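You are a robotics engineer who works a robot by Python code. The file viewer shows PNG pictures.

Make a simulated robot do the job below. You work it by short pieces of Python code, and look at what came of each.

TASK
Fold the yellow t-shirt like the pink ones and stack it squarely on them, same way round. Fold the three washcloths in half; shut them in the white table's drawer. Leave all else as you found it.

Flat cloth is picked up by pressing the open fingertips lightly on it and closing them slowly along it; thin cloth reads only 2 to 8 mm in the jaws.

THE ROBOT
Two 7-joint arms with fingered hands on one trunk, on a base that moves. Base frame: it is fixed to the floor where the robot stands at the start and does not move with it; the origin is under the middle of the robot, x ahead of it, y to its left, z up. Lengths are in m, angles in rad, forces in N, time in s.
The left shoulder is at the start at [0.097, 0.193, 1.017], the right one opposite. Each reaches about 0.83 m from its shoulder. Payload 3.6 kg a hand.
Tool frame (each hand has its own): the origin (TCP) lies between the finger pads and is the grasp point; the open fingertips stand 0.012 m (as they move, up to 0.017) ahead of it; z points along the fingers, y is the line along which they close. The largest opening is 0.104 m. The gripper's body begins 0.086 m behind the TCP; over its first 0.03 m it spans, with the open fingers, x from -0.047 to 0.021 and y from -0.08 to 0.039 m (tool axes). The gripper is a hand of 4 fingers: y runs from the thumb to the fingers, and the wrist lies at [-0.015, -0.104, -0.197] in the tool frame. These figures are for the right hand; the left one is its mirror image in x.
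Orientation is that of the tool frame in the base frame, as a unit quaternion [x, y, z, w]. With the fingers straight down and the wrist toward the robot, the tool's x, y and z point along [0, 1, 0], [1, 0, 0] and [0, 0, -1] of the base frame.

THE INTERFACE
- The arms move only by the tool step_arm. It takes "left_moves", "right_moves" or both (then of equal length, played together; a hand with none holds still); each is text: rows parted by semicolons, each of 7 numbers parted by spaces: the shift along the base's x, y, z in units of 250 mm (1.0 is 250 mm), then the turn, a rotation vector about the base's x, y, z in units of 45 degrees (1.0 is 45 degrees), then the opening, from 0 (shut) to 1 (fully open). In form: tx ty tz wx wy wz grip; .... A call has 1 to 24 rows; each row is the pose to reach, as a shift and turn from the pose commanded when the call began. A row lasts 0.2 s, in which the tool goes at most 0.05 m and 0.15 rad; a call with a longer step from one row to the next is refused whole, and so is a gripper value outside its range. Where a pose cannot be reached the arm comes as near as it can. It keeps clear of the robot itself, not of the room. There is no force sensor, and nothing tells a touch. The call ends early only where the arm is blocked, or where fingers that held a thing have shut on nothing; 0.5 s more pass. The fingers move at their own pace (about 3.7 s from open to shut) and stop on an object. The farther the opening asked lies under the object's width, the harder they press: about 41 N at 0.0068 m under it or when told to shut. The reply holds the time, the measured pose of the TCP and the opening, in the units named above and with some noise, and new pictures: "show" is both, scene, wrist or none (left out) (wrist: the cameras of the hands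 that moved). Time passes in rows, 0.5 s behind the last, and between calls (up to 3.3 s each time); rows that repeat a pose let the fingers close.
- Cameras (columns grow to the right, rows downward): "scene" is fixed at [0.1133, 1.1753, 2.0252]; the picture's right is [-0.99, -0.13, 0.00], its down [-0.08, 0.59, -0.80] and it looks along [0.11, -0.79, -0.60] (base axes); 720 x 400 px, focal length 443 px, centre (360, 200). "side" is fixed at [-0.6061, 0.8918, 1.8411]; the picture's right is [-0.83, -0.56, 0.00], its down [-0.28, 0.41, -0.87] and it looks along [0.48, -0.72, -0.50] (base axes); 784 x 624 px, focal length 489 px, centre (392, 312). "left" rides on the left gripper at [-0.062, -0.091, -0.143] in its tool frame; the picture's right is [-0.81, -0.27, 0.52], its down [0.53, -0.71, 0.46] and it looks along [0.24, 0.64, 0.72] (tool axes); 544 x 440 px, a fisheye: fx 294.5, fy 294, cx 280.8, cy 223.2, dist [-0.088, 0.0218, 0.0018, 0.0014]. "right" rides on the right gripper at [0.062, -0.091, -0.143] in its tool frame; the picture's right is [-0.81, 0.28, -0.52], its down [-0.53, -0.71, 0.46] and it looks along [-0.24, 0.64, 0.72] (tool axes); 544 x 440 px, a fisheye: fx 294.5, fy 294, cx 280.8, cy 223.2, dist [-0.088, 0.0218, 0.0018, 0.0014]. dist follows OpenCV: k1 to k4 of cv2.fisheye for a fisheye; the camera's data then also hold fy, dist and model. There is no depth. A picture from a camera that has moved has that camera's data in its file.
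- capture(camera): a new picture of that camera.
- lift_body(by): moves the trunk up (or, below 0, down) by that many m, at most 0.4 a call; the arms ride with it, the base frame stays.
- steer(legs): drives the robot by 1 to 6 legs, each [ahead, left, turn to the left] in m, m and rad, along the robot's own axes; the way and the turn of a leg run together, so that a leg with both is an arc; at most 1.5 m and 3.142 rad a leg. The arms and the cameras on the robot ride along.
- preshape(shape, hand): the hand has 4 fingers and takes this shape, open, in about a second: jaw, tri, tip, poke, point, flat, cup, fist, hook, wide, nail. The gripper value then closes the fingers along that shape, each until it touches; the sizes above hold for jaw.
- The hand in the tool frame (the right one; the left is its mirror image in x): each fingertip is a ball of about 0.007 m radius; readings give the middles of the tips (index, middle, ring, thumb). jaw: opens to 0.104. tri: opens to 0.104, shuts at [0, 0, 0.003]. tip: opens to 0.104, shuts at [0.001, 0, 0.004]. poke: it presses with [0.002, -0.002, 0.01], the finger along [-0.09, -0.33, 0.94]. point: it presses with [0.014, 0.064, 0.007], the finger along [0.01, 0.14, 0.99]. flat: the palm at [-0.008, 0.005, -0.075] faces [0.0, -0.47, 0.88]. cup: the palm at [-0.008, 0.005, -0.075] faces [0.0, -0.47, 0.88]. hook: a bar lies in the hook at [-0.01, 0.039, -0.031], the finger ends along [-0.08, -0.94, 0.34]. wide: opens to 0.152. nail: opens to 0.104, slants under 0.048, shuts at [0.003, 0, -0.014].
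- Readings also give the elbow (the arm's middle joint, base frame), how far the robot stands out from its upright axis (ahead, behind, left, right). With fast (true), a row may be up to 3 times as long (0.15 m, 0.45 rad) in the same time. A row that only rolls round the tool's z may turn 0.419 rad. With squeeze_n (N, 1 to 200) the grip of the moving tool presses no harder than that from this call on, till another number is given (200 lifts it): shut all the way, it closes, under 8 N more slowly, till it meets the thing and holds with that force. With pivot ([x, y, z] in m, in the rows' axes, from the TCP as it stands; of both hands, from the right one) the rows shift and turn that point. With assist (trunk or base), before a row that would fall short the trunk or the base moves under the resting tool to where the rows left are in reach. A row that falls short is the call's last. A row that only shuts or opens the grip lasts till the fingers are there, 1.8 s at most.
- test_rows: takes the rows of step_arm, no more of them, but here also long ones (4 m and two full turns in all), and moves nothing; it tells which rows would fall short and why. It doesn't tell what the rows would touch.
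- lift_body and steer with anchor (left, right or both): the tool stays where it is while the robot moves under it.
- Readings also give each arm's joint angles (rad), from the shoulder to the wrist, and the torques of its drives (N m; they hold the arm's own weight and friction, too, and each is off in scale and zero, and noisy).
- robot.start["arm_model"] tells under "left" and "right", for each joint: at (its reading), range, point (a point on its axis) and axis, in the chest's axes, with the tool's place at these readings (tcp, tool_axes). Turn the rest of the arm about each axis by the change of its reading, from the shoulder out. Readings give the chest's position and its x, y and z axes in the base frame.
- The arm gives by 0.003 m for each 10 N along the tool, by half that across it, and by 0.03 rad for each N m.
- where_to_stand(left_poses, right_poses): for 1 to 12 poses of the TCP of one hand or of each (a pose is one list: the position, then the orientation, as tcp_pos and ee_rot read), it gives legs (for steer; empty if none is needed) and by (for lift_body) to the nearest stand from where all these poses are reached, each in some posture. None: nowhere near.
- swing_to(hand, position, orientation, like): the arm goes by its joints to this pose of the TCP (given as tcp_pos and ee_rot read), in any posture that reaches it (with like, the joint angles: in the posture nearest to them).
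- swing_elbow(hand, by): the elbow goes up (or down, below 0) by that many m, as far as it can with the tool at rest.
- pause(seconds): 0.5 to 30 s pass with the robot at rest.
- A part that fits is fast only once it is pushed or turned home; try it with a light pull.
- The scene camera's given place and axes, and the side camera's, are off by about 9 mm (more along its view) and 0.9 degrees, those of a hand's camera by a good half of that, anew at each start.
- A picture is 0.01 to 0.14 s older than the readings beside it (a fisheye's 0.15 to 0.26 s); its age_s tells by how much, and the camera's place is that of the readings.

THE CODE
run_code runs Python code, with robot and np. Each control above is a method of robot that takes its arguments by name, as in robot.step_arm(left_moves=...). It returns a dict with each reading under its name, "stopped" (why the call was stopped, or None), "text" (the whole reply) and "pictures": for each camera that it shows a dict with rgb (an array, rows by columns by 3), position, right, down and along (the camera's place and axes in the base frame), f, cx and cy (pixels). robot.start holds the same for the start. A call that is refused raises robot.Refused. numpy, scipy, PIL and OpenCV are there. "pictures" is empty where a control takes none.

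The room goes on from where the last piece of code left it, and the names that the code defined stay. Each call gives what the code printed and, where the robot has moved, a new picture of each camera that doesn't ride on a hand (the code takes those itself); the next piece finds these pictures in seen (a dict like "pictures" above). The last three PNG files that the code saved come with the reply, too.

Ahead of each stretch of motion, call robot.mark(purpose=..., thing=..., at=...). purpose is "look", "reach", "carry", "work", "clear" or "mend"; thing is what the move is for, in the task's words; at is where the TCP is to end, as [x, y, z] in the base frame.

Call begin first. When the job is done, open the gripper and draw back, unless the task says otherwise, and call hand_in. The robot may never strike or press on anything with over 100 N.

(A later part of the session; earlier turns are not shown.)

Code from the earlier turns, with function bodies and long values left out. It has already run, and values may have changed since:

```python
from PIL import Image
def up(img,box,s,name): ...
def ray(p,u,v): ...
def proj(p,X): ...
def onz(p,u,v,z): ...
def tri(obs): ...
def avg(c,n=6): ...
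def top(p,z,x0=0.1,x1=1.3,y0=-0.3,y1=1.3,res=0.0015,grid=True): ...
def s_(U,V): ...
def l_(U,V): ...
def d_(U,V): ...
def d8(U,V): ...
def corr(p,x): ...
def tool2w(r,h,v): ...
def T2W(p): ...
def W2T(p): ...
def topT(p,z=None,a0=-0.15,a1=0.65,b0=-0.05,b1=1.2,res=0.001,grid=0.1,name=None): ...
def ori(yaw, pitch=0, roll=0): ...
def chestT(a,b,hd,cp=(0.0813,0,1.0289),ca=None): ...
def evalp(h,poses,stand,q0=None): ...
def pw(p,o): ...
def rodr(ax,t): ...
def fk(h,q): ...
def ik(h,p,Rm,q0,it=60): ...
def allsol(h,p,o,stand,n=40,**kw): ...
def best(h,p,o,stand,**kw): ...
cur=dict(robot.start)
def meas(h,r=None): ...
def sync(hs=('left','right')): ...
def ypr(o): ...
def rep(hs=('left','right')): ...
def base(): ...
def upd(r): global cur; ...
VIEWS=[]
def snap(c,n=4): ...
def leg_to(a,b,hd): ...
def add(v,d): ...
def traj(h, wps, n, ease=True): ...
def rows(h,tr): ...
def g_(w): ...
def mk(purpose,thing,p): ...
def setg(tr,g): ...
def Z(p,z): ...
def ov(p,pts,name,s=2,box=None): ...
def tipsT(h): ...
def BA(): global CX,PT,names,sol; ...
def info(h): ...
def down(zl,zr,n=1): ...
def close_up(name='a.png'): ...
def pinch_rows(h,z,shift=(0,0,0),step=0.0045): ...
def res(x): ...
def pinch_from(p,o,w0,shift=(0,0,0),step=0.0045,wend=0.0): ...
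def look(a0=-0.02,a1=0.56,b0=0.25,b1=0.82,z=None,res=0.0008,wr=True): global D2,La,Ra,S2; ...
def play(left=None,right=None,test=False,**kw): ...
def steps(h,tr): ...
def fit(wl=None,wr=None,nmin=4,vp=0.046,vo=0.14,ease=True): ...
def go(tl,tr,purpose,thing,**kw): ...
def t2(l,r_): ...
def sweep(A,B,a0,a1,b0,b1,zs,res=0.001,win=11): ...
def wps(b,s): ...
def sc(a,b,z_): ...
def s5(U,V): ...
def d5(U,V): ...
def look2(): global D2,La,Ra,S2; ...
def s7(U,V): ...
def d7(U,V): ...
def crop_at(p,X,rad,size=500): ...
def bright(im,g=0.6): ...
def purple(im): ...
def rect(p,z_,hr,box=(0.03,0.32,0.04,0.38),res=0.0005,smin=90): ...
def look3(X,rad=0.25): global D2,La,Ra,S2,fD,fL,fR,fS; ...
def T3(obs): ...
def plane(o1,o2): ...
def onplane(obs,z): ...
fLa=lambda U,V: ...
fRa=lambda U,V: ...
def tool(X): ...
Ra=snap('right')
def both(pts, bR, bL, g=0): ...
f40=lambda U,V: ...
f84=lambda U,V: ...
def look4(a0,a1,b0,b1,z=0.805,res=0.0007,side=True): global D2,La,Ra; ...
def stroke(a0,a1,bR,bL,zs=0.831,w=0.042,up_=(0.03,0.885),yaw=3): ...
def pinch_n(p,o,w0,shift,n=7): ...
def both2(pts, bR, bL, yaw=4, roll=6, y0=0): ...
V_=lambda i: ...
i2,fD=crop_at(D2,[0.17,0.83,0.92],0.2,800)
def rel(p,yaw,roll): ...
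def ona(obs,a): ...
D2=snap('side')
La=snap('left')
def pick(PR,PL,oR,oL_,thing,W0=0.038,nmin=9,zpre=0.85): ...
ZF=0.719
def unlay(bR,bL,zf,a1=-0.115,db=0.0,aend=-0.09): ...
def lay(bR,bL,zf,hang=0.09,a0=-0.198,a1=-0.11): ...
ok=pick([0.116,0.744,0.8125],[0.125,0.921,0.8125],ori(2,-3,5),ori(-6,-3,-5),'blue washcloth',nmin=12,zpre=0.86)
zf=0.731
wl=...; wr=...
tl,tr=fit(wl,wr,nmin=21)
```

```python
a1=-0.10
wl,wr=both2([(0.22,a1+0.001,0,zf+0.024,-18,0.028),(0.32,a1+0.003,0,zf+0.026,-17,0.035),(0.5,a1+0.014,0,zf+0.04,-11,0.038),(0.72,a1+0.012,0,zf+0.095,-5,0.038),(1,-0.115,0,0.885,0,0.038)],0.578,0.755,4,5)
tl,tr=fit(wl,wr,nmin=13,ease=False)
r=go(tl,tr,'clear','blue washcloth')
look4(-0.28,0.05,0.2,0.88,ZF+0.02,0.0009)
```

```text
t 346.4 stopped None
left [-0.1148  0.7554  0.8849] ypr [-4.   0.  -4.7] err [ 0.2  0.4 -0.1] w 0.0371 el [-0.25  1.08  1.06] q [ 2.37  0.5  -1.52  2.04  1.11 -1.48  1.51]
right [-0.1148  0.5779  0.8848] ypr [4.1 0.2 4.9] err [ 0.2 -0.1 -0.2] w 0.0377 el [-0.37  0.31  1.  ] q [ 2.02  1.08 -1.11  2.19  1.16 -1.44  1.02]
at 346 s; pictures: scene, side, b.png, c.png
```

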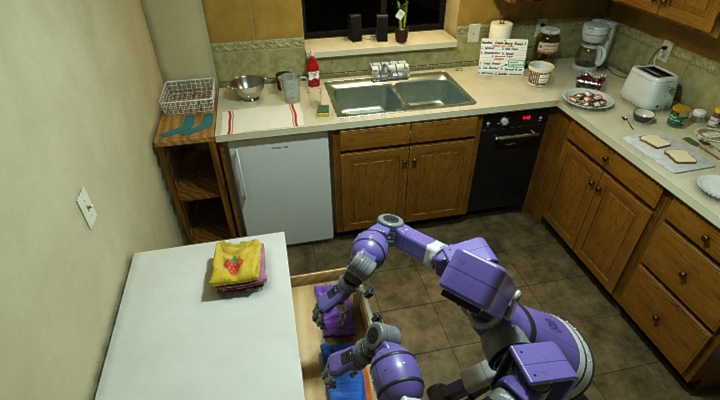

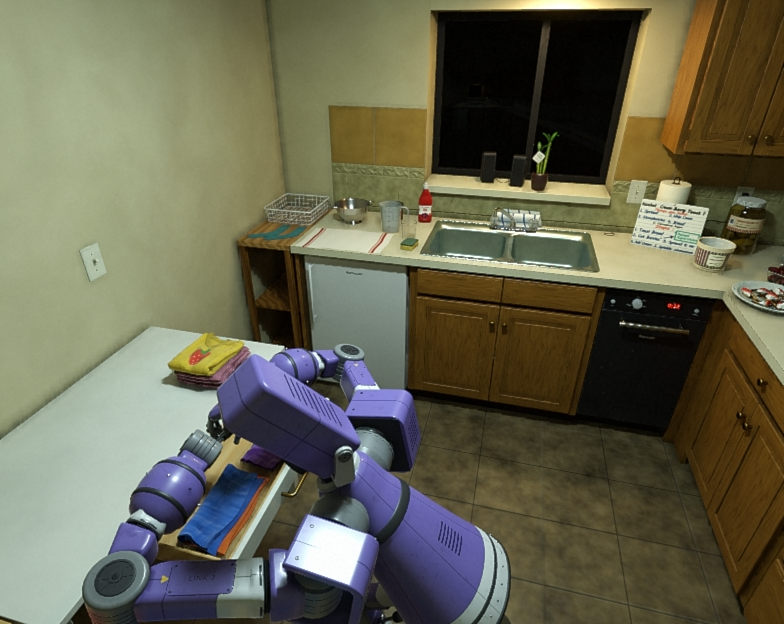

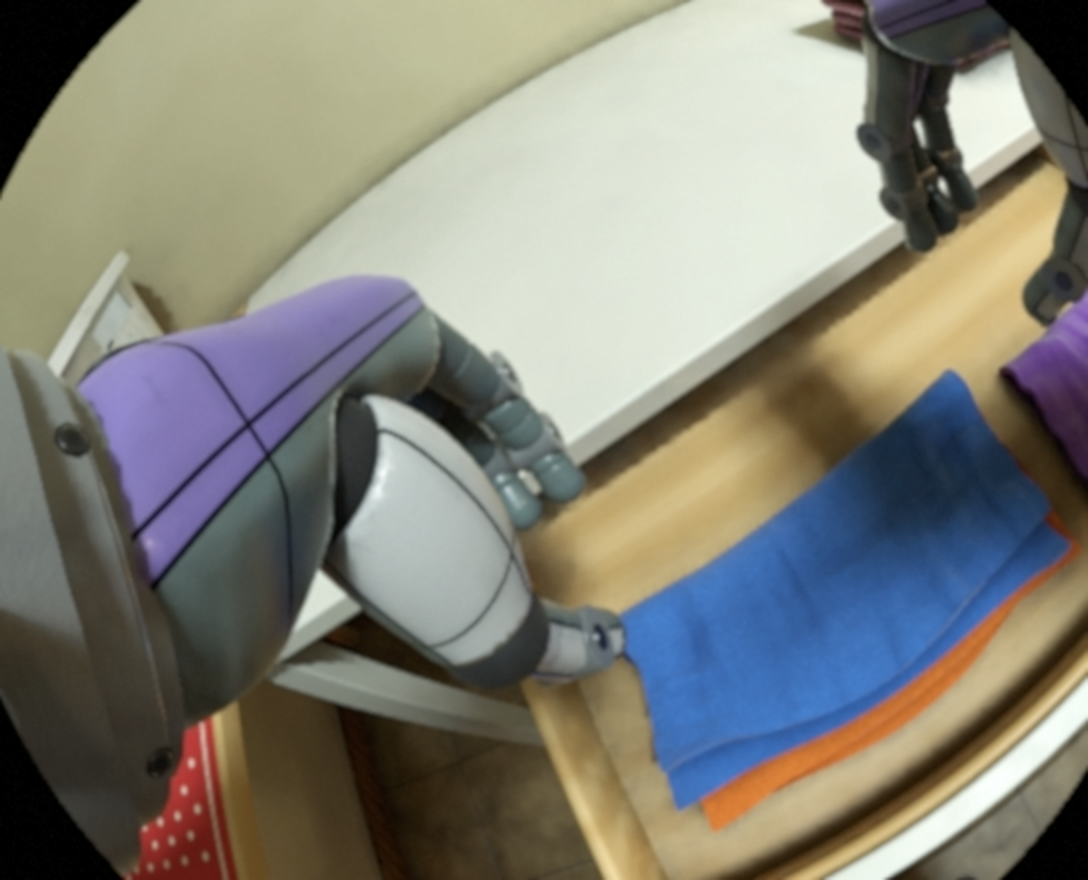

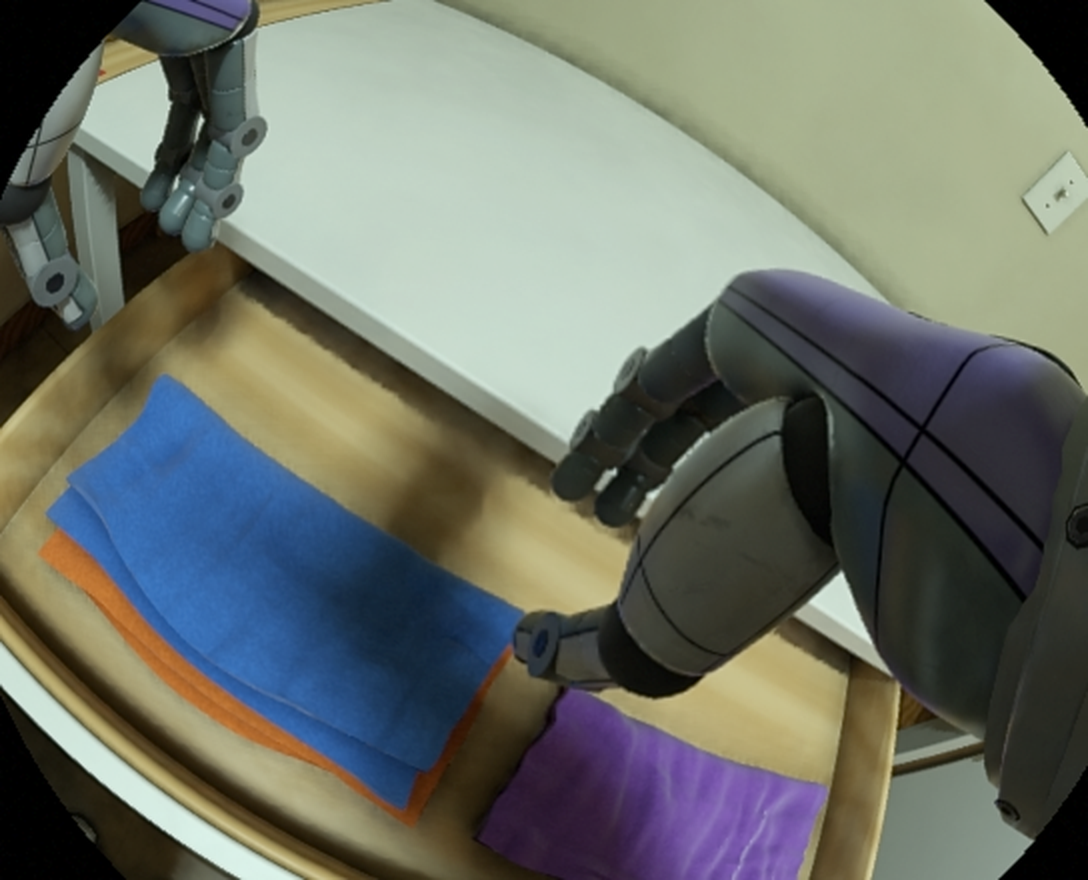

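```python
ims=[topT(p,0.74,-0.25,-0.02,0.22,0.85,0.0005,0.02) for p in (La,Ra)]
Image.fromarray(bright(np.vstack(ims),0.7)).save('a.png')
print('blue top L',T3([(La,668/2,772/2),(Ra,67/2,479/2)]),'blue low L',T3([(La,679/2,808/2),(Ra,48/2,516/2)]))
print('blue top R',T3([(La,1051/2,508/2),(Ra,432/2,772/2)]),'blue low R',T3([(La,1071/2,544/2),(Ra,402/2,809/2)]))
print('blue fold L',T3([(La,618/2,617/2),(Ra,163/2,375/2)]))
S2=snap('scene')
i1,_=crop_at(D2,[-0.14,0.68,0.74],0.17,800); i2,_=crop_at(S2,[-0.14,0.5,0.74],0.17,800)
Image.fromarray(bright(np.hstack([i1,i2]),0.7)).save('b.png')
```

```text
blue top L (array([-0.166,  0.797,  0.744]), [0.0006, 0.0006]) blue low L (array([-0.187,  0.807,  0.72 ]), [0.001, 0.001])
blue top R (array([-0.175,  0.549,  0.73 ]), [0.0001, 0.0001]) blue low R (array([-0.2  ,  0.555,  0.734]), [0.0011, 0.0011])
blue fold L (array([-0.089,  0.778,  0.772]), [0.0009, 0.0009])
at 346 s; pictures: a.png, b.png
```

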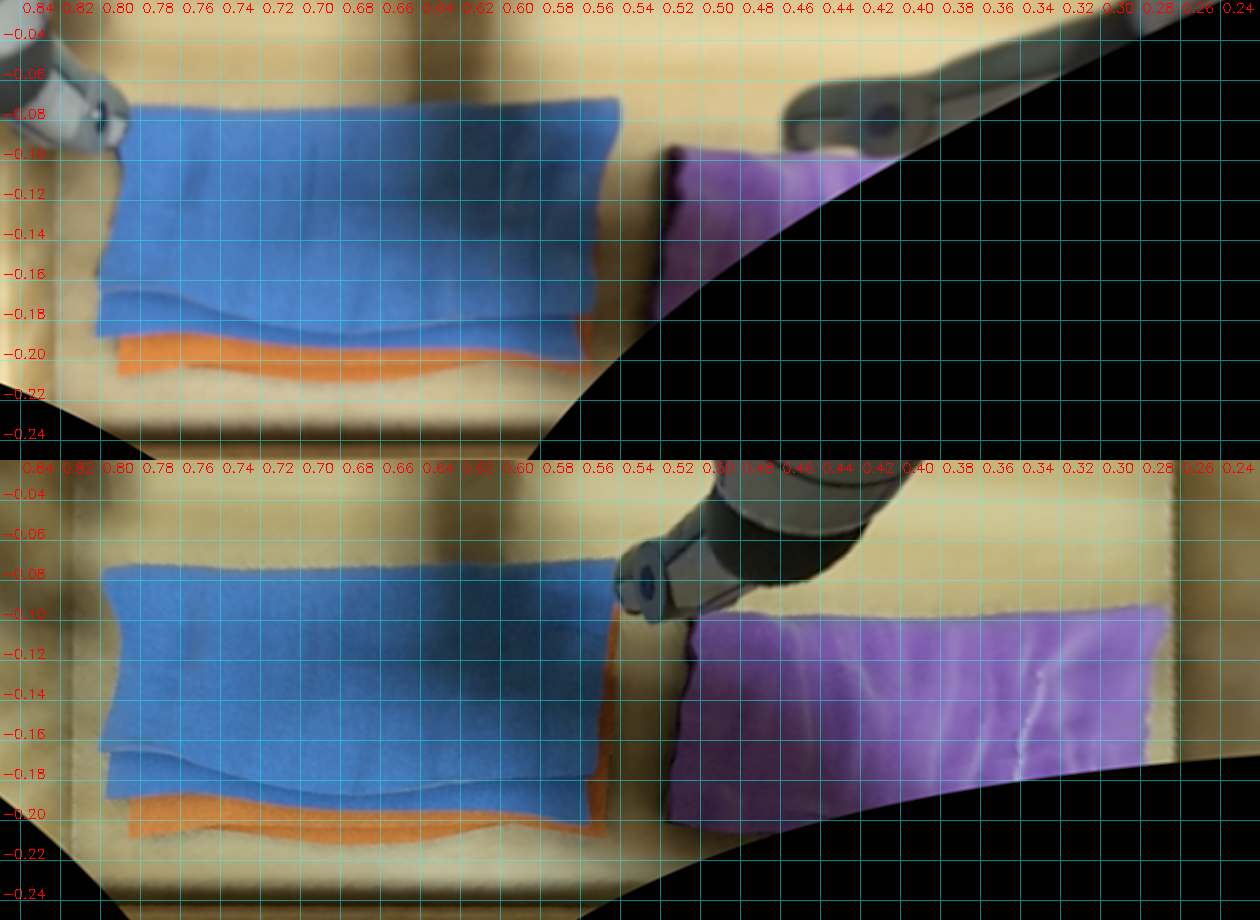

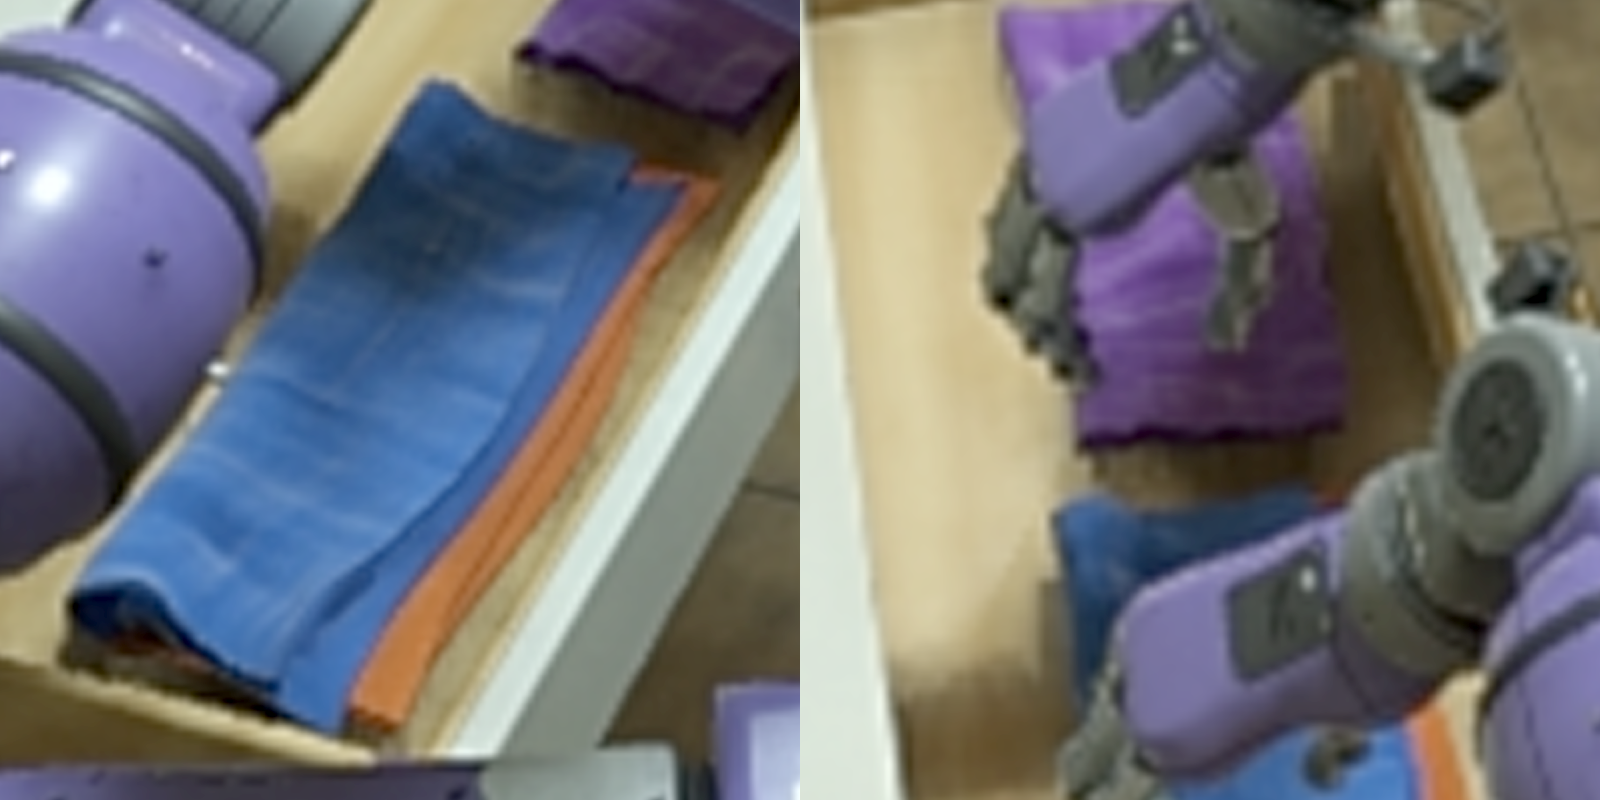

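```python
mk('reach','drawer of the white table',[-0.30,0.50,0.885])
upd(robot.steer(legs=[leg_to(-0.82,0.675,0)])); sync(); rep(); print(base())
oP=ori(0,55); SD=(*base()[0],base()[1])
for a_ in (-0.32,-0.29,-0.15,-0.01): print(best('right',[a_,0.42,0.746],oP,SD))
_,tr=fit(None,[(0.55,[-0.322,0.435,0.815],ori(1,33,1),g_(0.012)),(0.85,[-0.308,0.42,0.755],ori(0,52),0),(1,[-0.295,0.42,0.746],oP,0)],nmin=11)
r=go(None,tr,'reach','drawer of the white table',squeeze_n=10)
look3([-0.27,0.45,0.76],0.14)
print(np.round(tipsT('right'),4))
```

```text
t 348.3 stopped None
left [-0.2988  0.666   0.8849] ypr [-4.  -0.1 -4.8] err [0. 0. 0.] w 0.0371 el [-0.44  0.99  1.06] q [ 2.37  0.5  -1.52  2.04  1.11 -1.48  1.51]
right [-0.299   0.4889  0.8847] ypr [3.9 0.1 5. ] err [0. 0. 0.] w 0.0379 el [-0.55  0.22  1.  ] q [ 2.02  1.08 -1.11  2.19  1.16 -1.44  1.02]
(array([-0.8199,  0.6693]), np.float64(0.2878608139610719))
(-0.74, array([ 0.29,  0.98, -0.37,  2.25, -1.11, -0.78,  1.81]), array([-0.76,  0.22,  0.84]))
(-0.67, array([ 1.51,  1.25, -1.74,  2.18, -0.98, -1.23,  2.12]), array([-0.63,  0.19,  0.93]))
(-0.22, array([ 0.8 ,  0.5 , -0.24,  1.74, -0.61, -0.33,  1.1 ]), array([-0.65,  0.33,  0.75]))
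(-0.23, array([ 1.31,  0.37, -0.44,  1.02, -1.29, -0.16,  1.84]), array([-0.52,  0.38,  0.8 ]))
right hand would fall short: row 5, 6, 7 (row 5: joint 4 at its end (1 is at the shoulder); short by 0.013 m and 0.087 rad; another posture of the arm reaches the last pose; with assist the robot looks for a place from which the rows are in reach)
right fingertips at the last pose, as now bent (base frame): [[0.213, 0.124, 0.765], [0.218, 0.108, 0.765], [0.222, 0.091, 0.766], [0.185, 0.108, 0.722]]
[[-0.2736  0.4965  0.8819]
 [-0.2723  0.4798  0.8798]
 [-0.2711  0.462   0.8808]
 [-0.3264  0.4878  0.8821]]
at 348 s; pictures: scene, side, a.png, b.png, c.png
```

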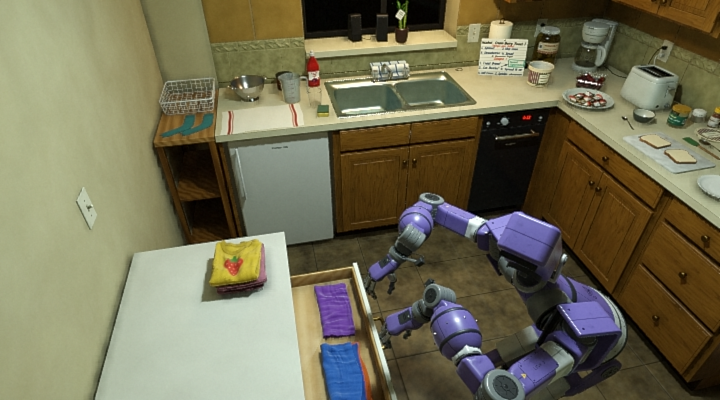

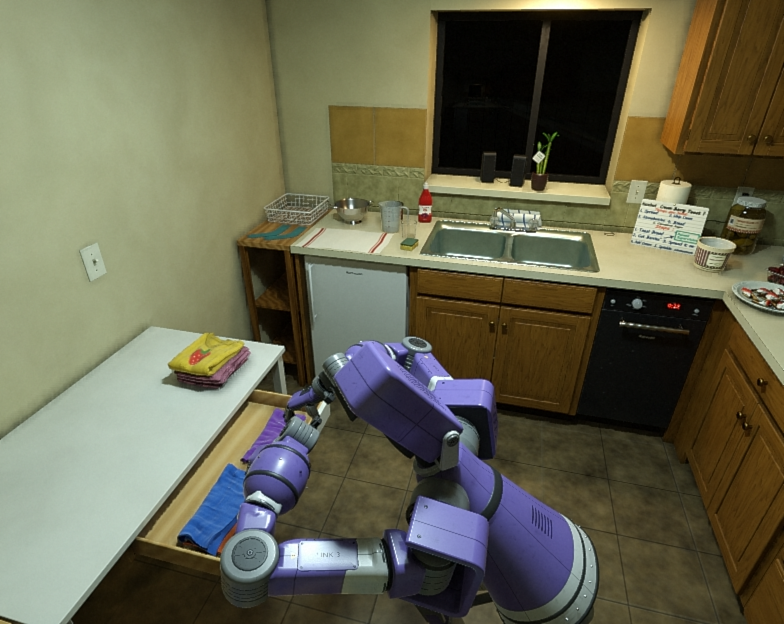

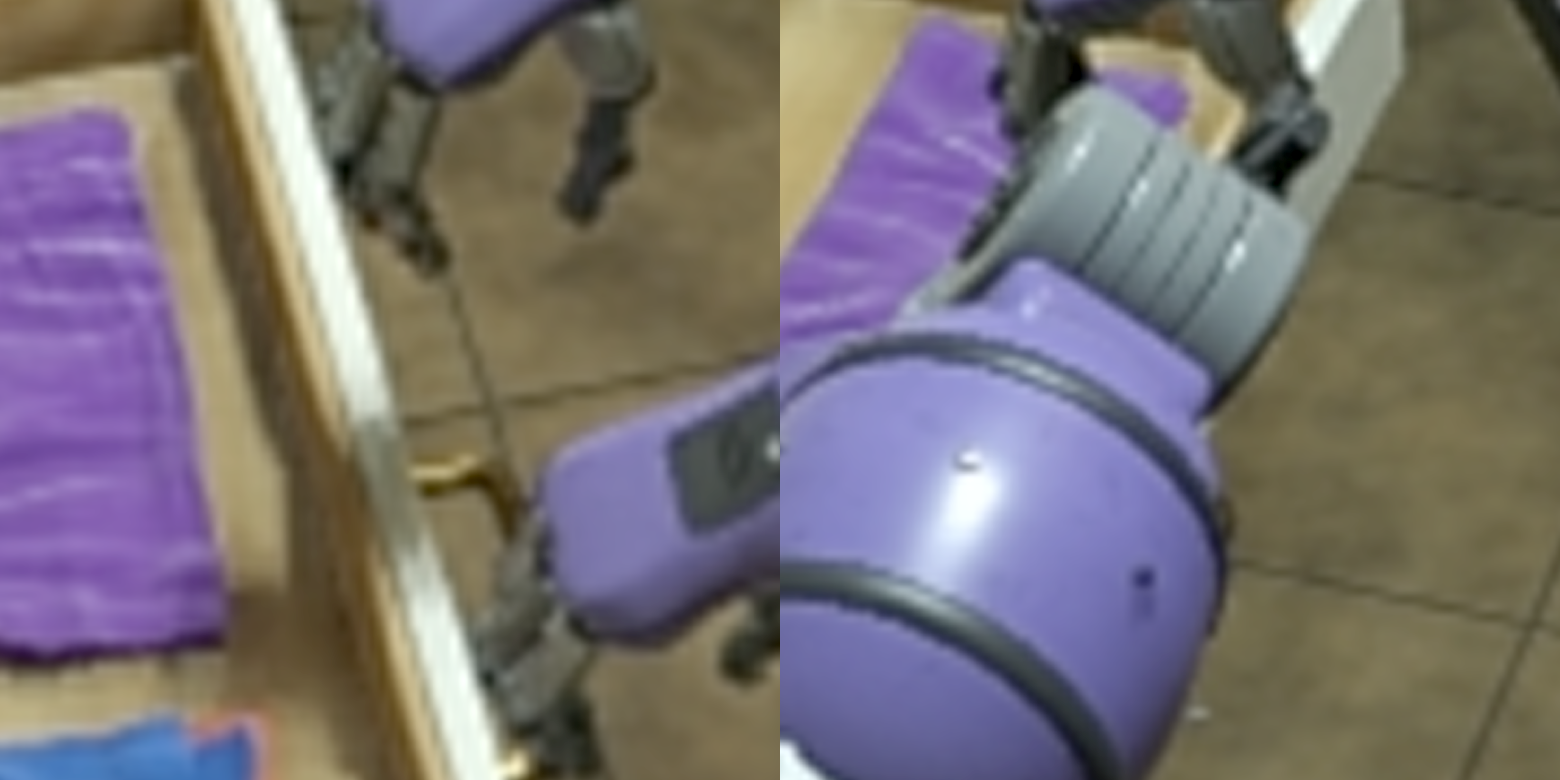

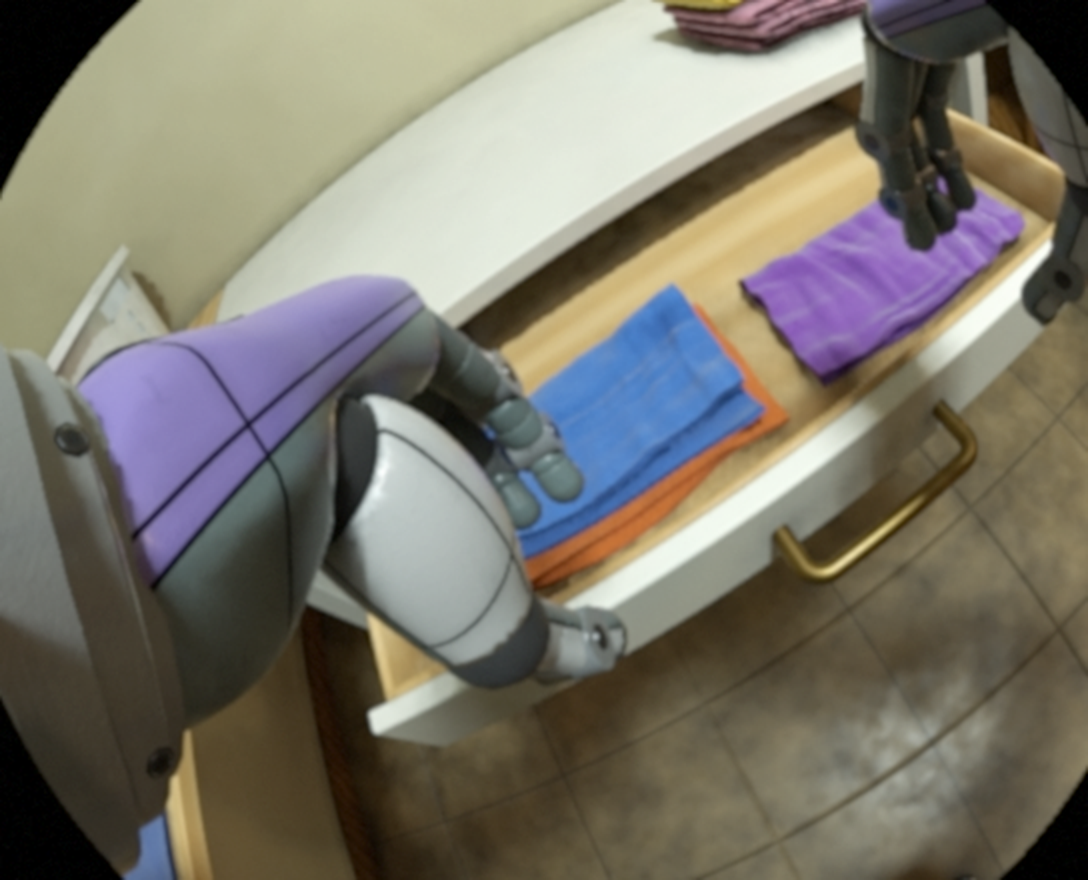

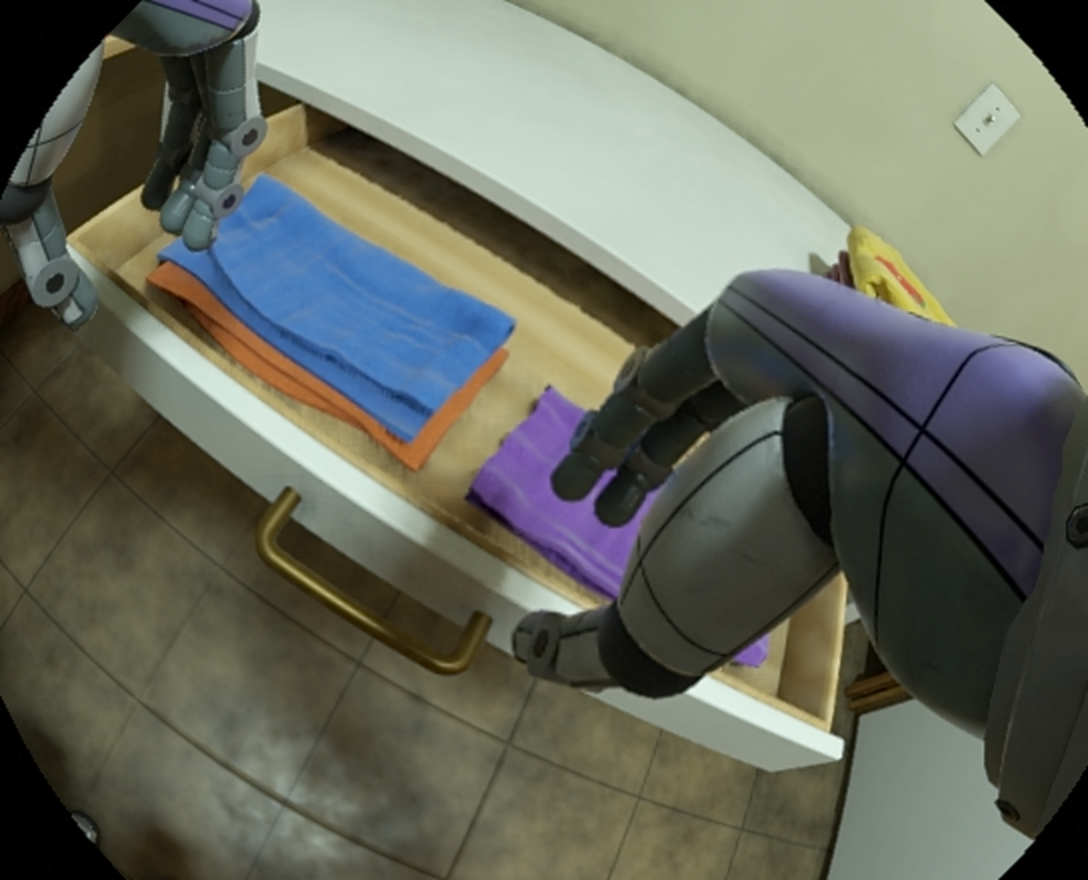

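```python
print('roots',T3([(Ra,291/2,493/2),(La,783/2,535/2)]),T3([(Ra,481/2,619/2),(La,942/2,408/2)]))
_,tr=fit(None,[(0.55,[-0.311,0.43,0.795],ori(2,17,2),g_(0.012)),(0.85,[-0.305,0.42,0.754],ori(0,35),0),(1,[-0.294,0.42,0.746],ori(0,44),0)],nmin=11)
r=go(None,tr,'reach','drawer of the white table',squeeze_n=10)
look3([-0.27,0.45,0.76],0.14)
print(np.round(tipsT('right'),4))
```

```text
roots (array([-0.268,  0.597,  0.736]), [0.0006, 0.0006]) (array([-0.268,  0.472,  0.733]), [0.0004, 0.0004])
t 350.9 stopped None
left [-0.2991  0.6659  0.8847] ypr [-4.  -0.1 -4.8] err [-0.3 -0.1 -0.2] w 0.0371 el [-0.44  0.99  1.06] q [ 2.37  0.5  -1.52  2.04  1.11 -1.49  1.51]
right [-0.2942  0.4194  0.7457] ypr [ 0.2 44.2  0. ] err [-0.2 -0.6 -0.3] w 0.0 el [-0.65  0.19  0.94] q [ 1.3   1.32 -1.38  2.28 -0.69 -1.04  1.91]
[[-0.2892  0.4251  0.7454]
 [-0.29    0.4089  0.7452]
 [-0.2911  0.3915  0.7482]
 [-0.2961  0.4194  0.7395]]
at 351 s; pictures: scene, side, a.png, b.png, c.png
```

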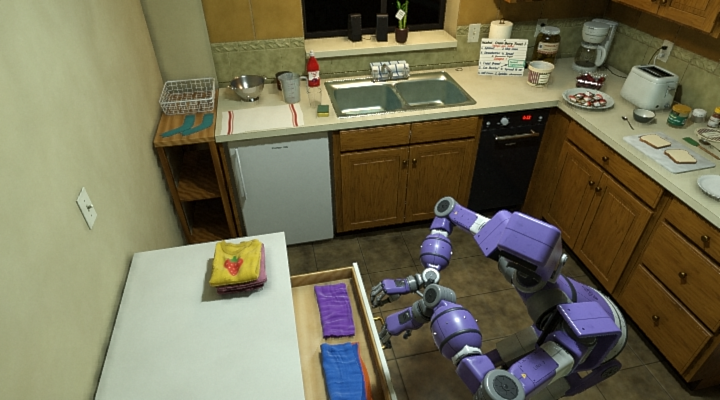

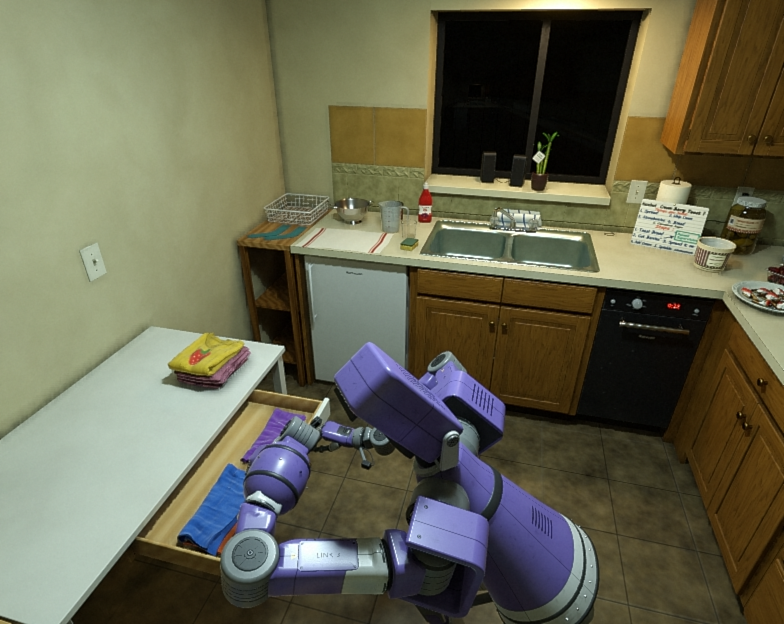

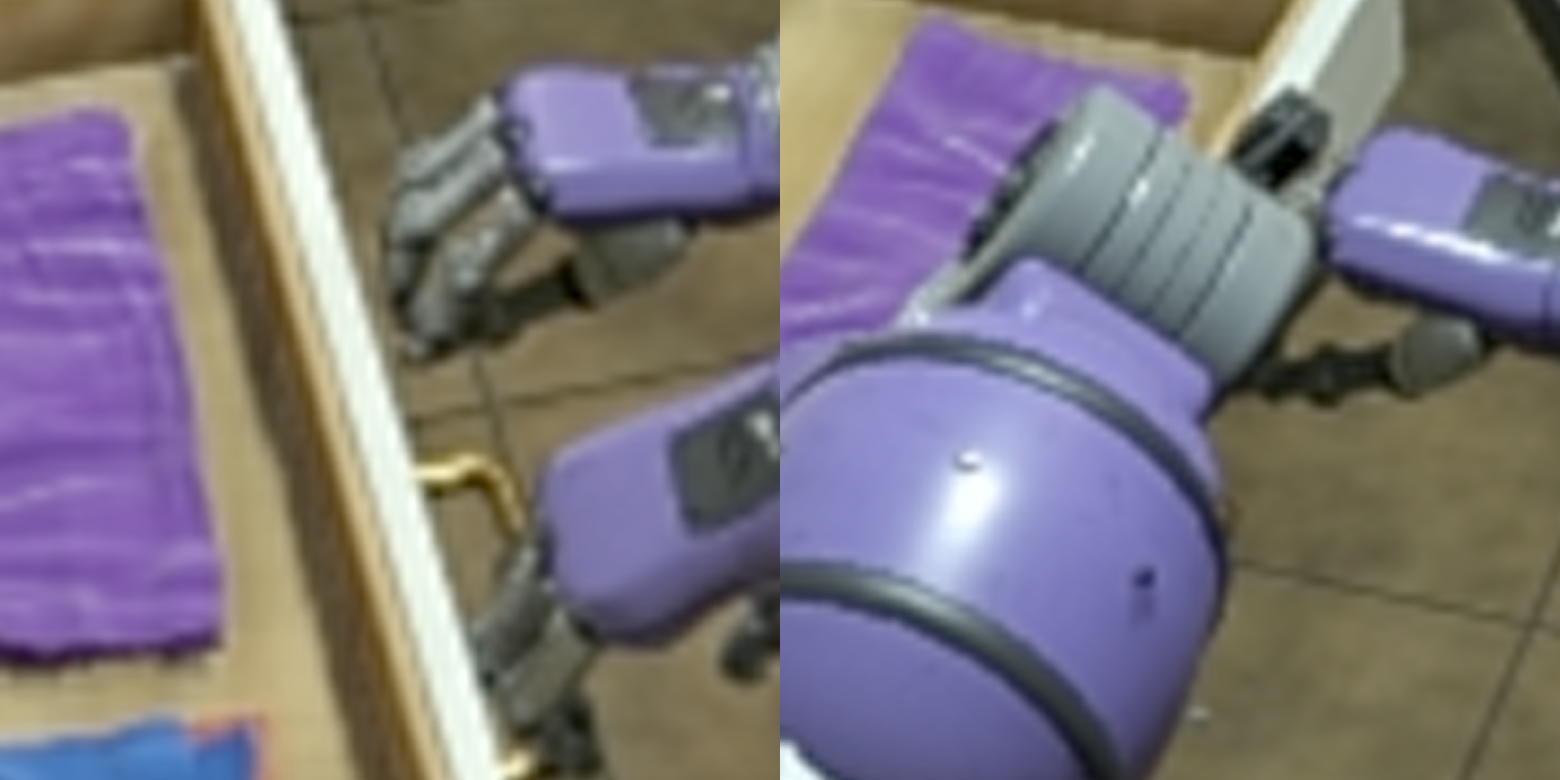

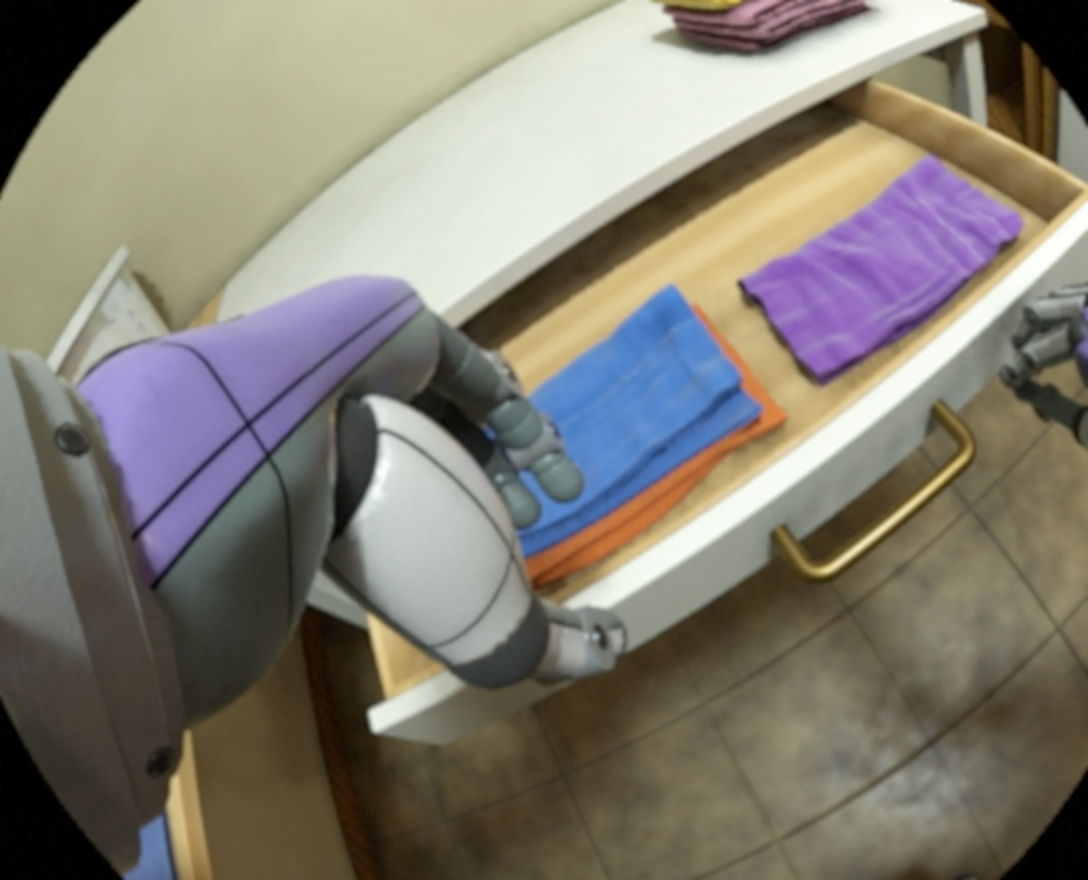

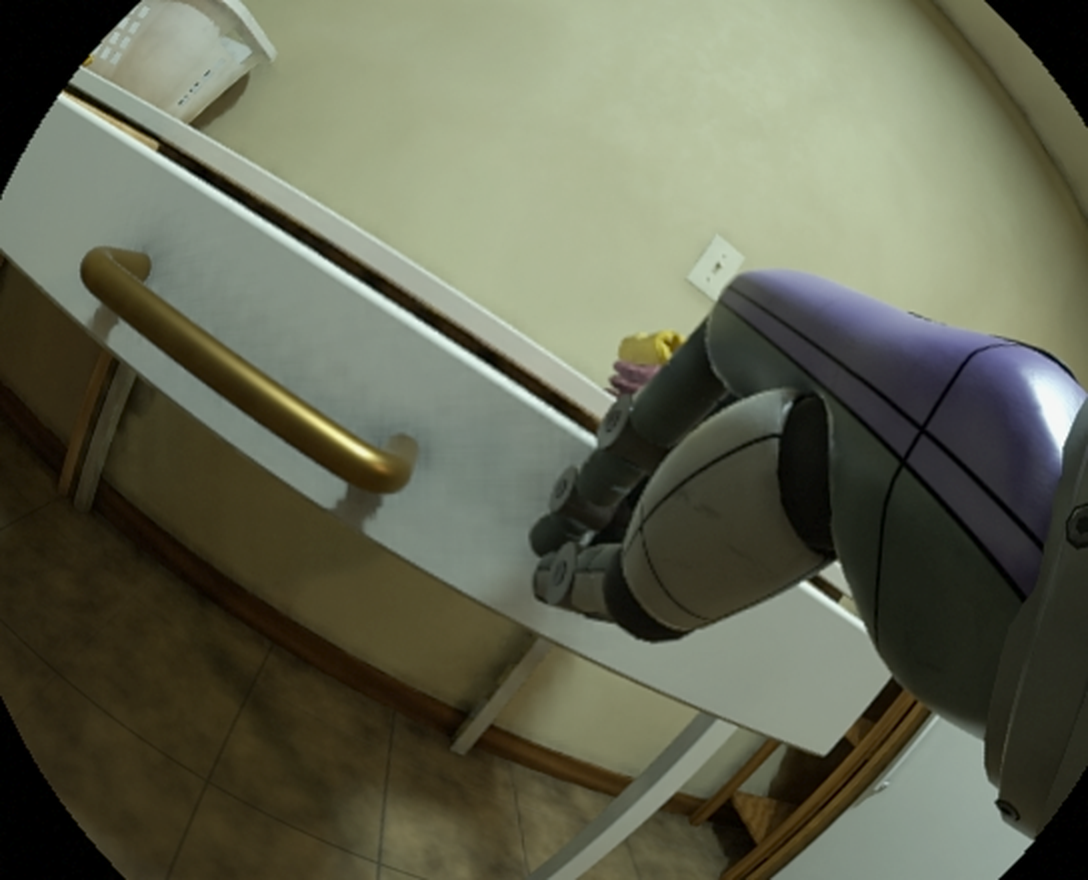

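```python
oP=ori(0,52)
_,tr=fit(None,[(0.12,[-0.274,0.42,0.746],ori(0,48),0),(0.35,[-0.215,0.42,0.746],oP,0),(1,[-0.025,0.42,0.746],oP,0)],nmin=20)
r=go(None,tr,'work','drawer of the white table',squeeze_n=10)
print(cur['right_fingertips'],np.round(tipsT('right'),4),cur['right_joint torques'])
look3([-0.03,0.48,0.76],0.14)
```

```text
t 355.3 stopped None
left [-0.3     0.666   0.8853] ypr [-4.   0.  -4.7] err [-1.2 -0.   0.4] w 0.0371 el [-0.44  0.99  1.06] q [ 2.37  0.5  -1.52  2.04  1.11 -1.48  1.51]
right [-0.0296  0.4195  0.7468] ypr [-0.2 52.1  0.3] err [-4.6 -0.5  0.8] w 0.0 el [-0.51  0.3   0.87] q [ 1.6   0.69 -1.27  1.18 -0.86 -0.53  2.1 ]
[[0.0059, 0.0001, 0.0027], [-0.0098, -0.0035, 0.0007], [-0.0286, 0.0039, 0.0002], [-0.0003, -0.0085, 0.002]] [[-0.0274  0.4254  0.7452]
 [-0.0312  0.4097  0.7436]
 [-0.0271  0.3909  0.7497]
 [-0.0333  0.4192  0.7389]] [11.41, 2.97, 6.12, 1.9, -0.29, -0.38, 0.22]
at 355 s; pictures: scene, side, a.png, b.png, c.png
```

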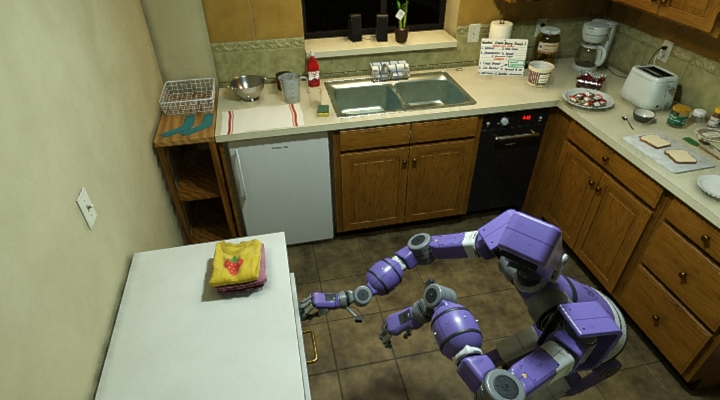

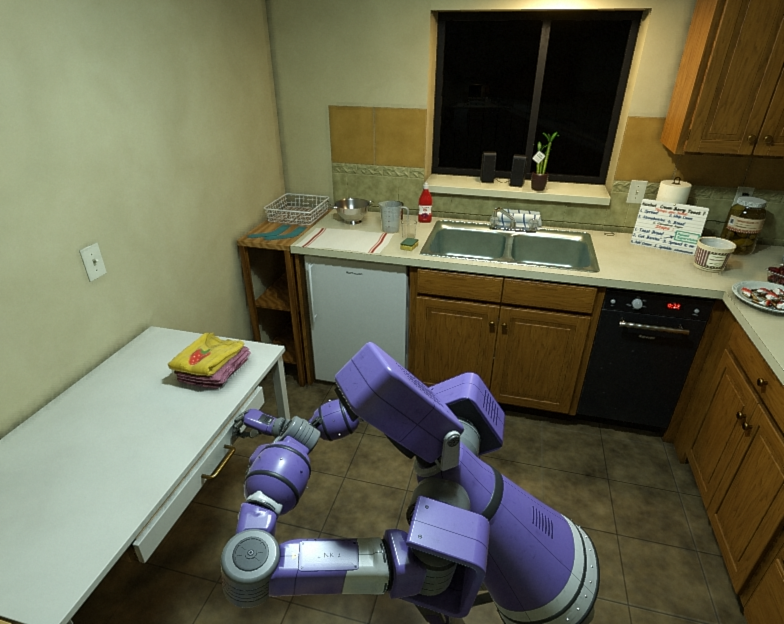

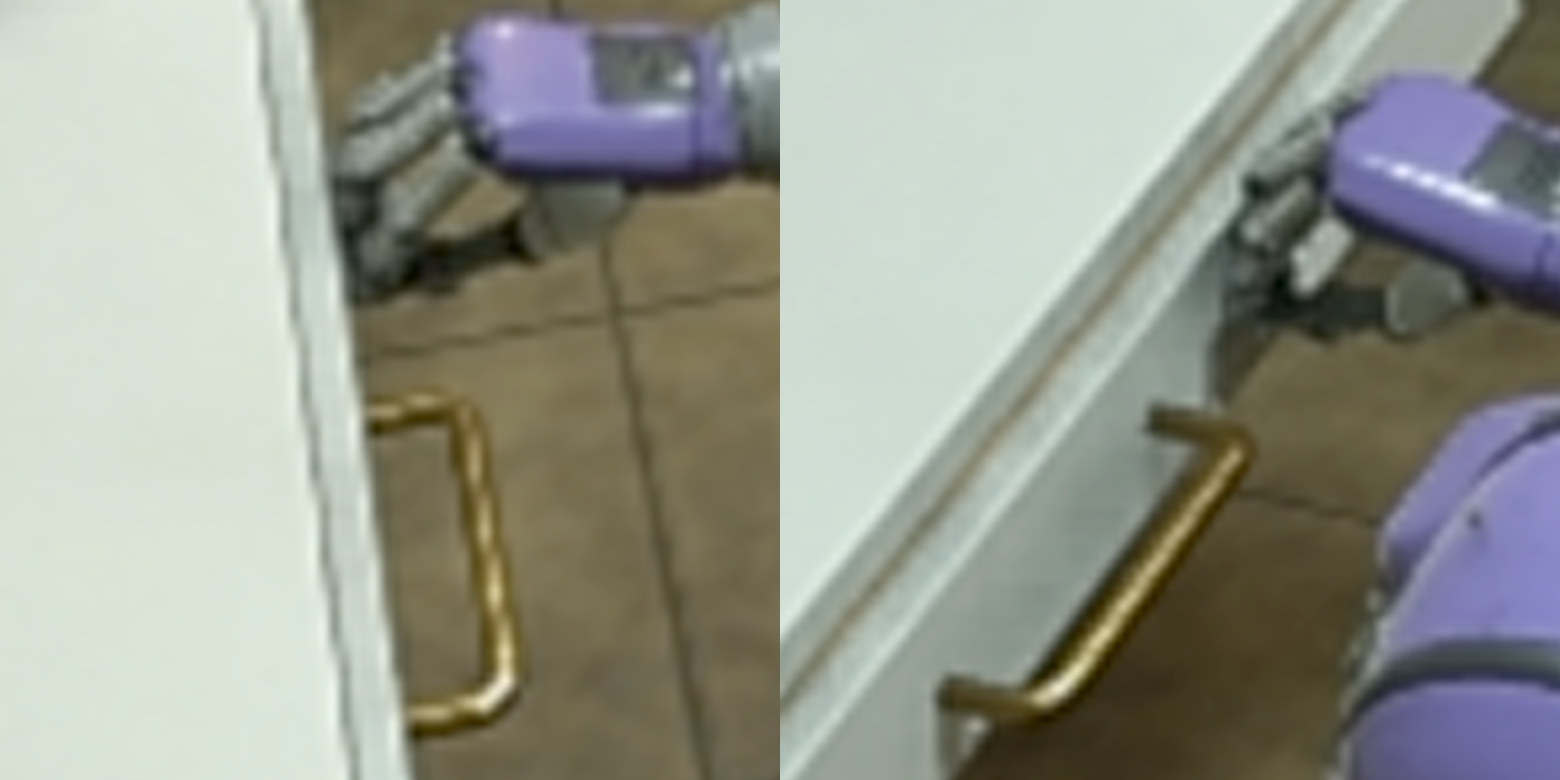

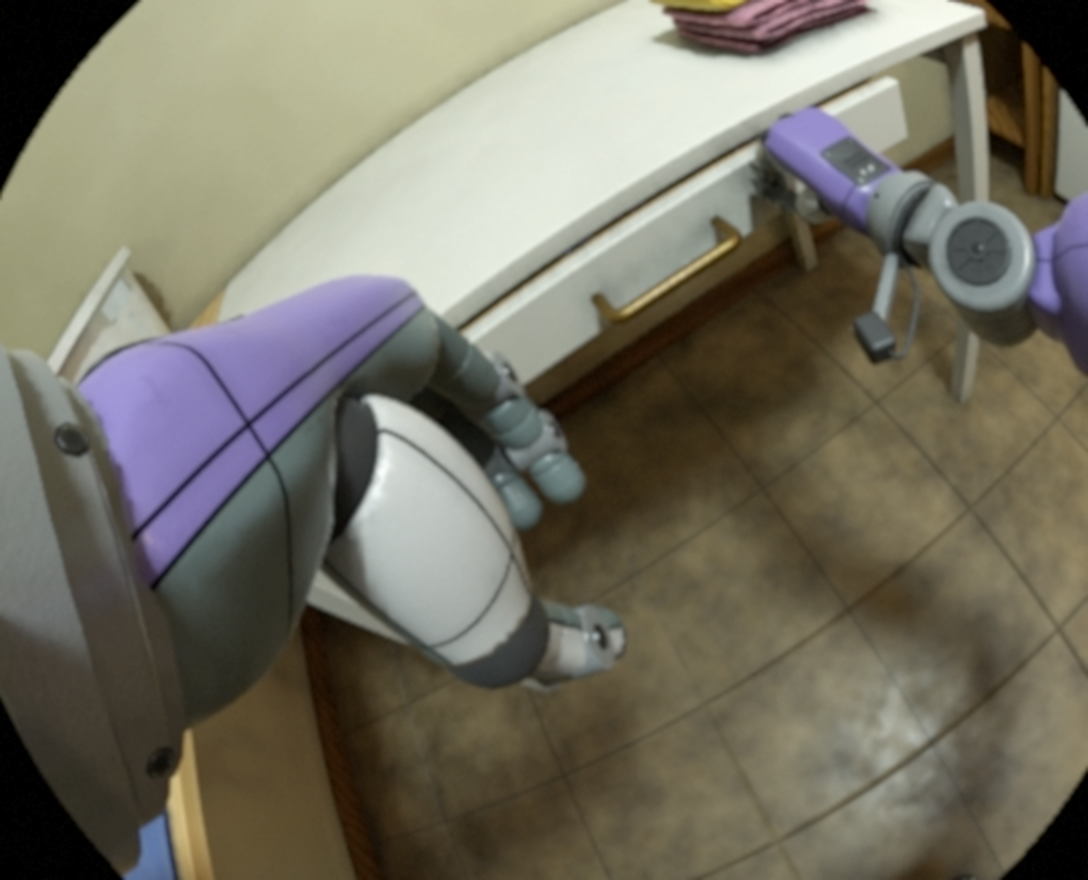

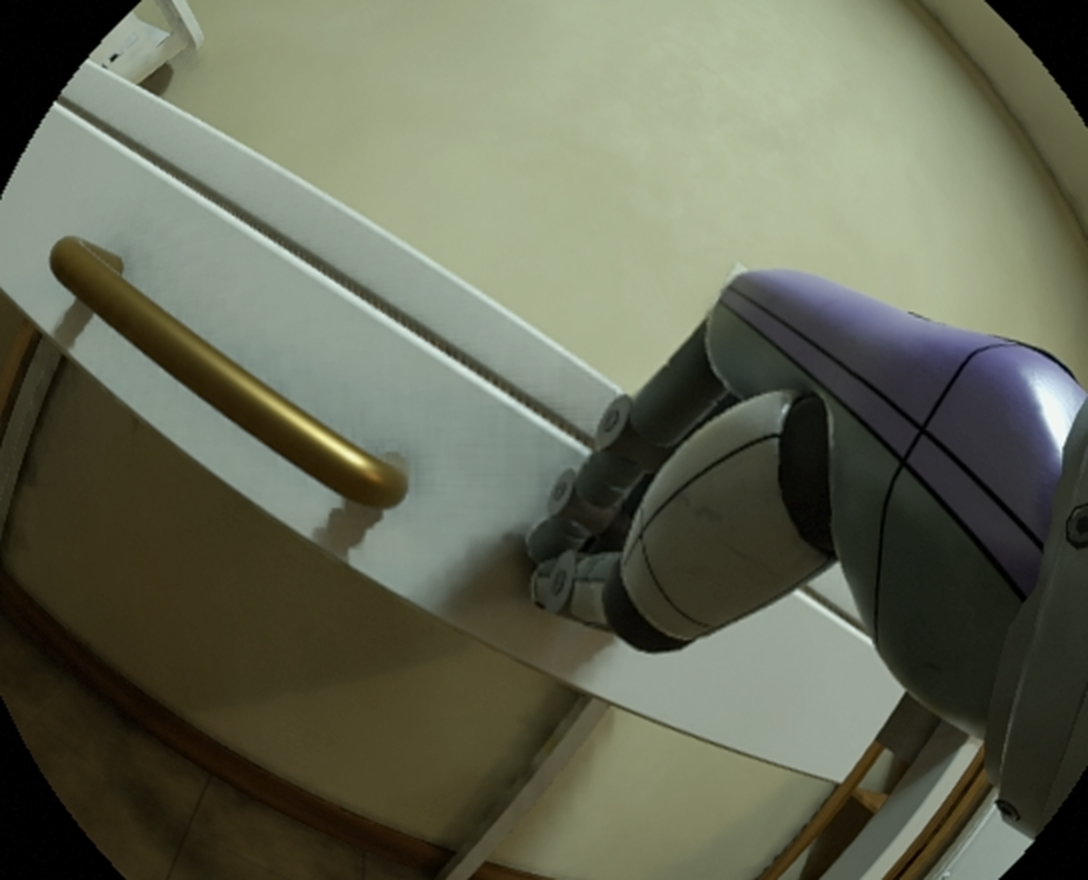

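```python
def bar_a(p):
    im=topT(p,0.742,-0.10,0.02,0.555,0.585,0.0005,None).astype(float) if True else None
    return im
sc=[i for i,(c,p) in enumerate(VIEWS) if c=='scene']
print([(i,VIEWS[i][1]['st'].get('time')) for i in sc[-16:]])
```

```text
[(159, 198.4), (163, 201.8), (167, 205.4), (208, 265.1), (212, 268.1), (216, 271.3), (220, 274.3), (226, 288.2), (230, 298.1), (234, 301.2), (241, 313.2), (251, 336.0), (261, 346.4), (262, 348.3), (266, 350.9), (270, 355.3)]
at 355 s; pictures: none, as the robot has not moved
```

```python
def bar_a(p):
    im=topT(p,0.742,-0.09,-0.015,0.545,0.575,0.0005,None).astype(float)
    g=(im[...,0]-im[...,2]).mean(1); g=g-np.median(g); g=np.clip(g-0.4*g.max(),0,None)
    As=np.arange(-0.015,-0.09,-0.0005); return float((As[:len(g)]*g).sum()/g.sum())
A0=[bar_a(V_(i)) for i in (159,163,167)]; print(np.round(A0,4), round(bar_a(V_(270)),4))
```

```text
[-0.0352 -0.0294 -0.0225] -0.0552
at 355 s; pictures: none, as the robot has not moved
```

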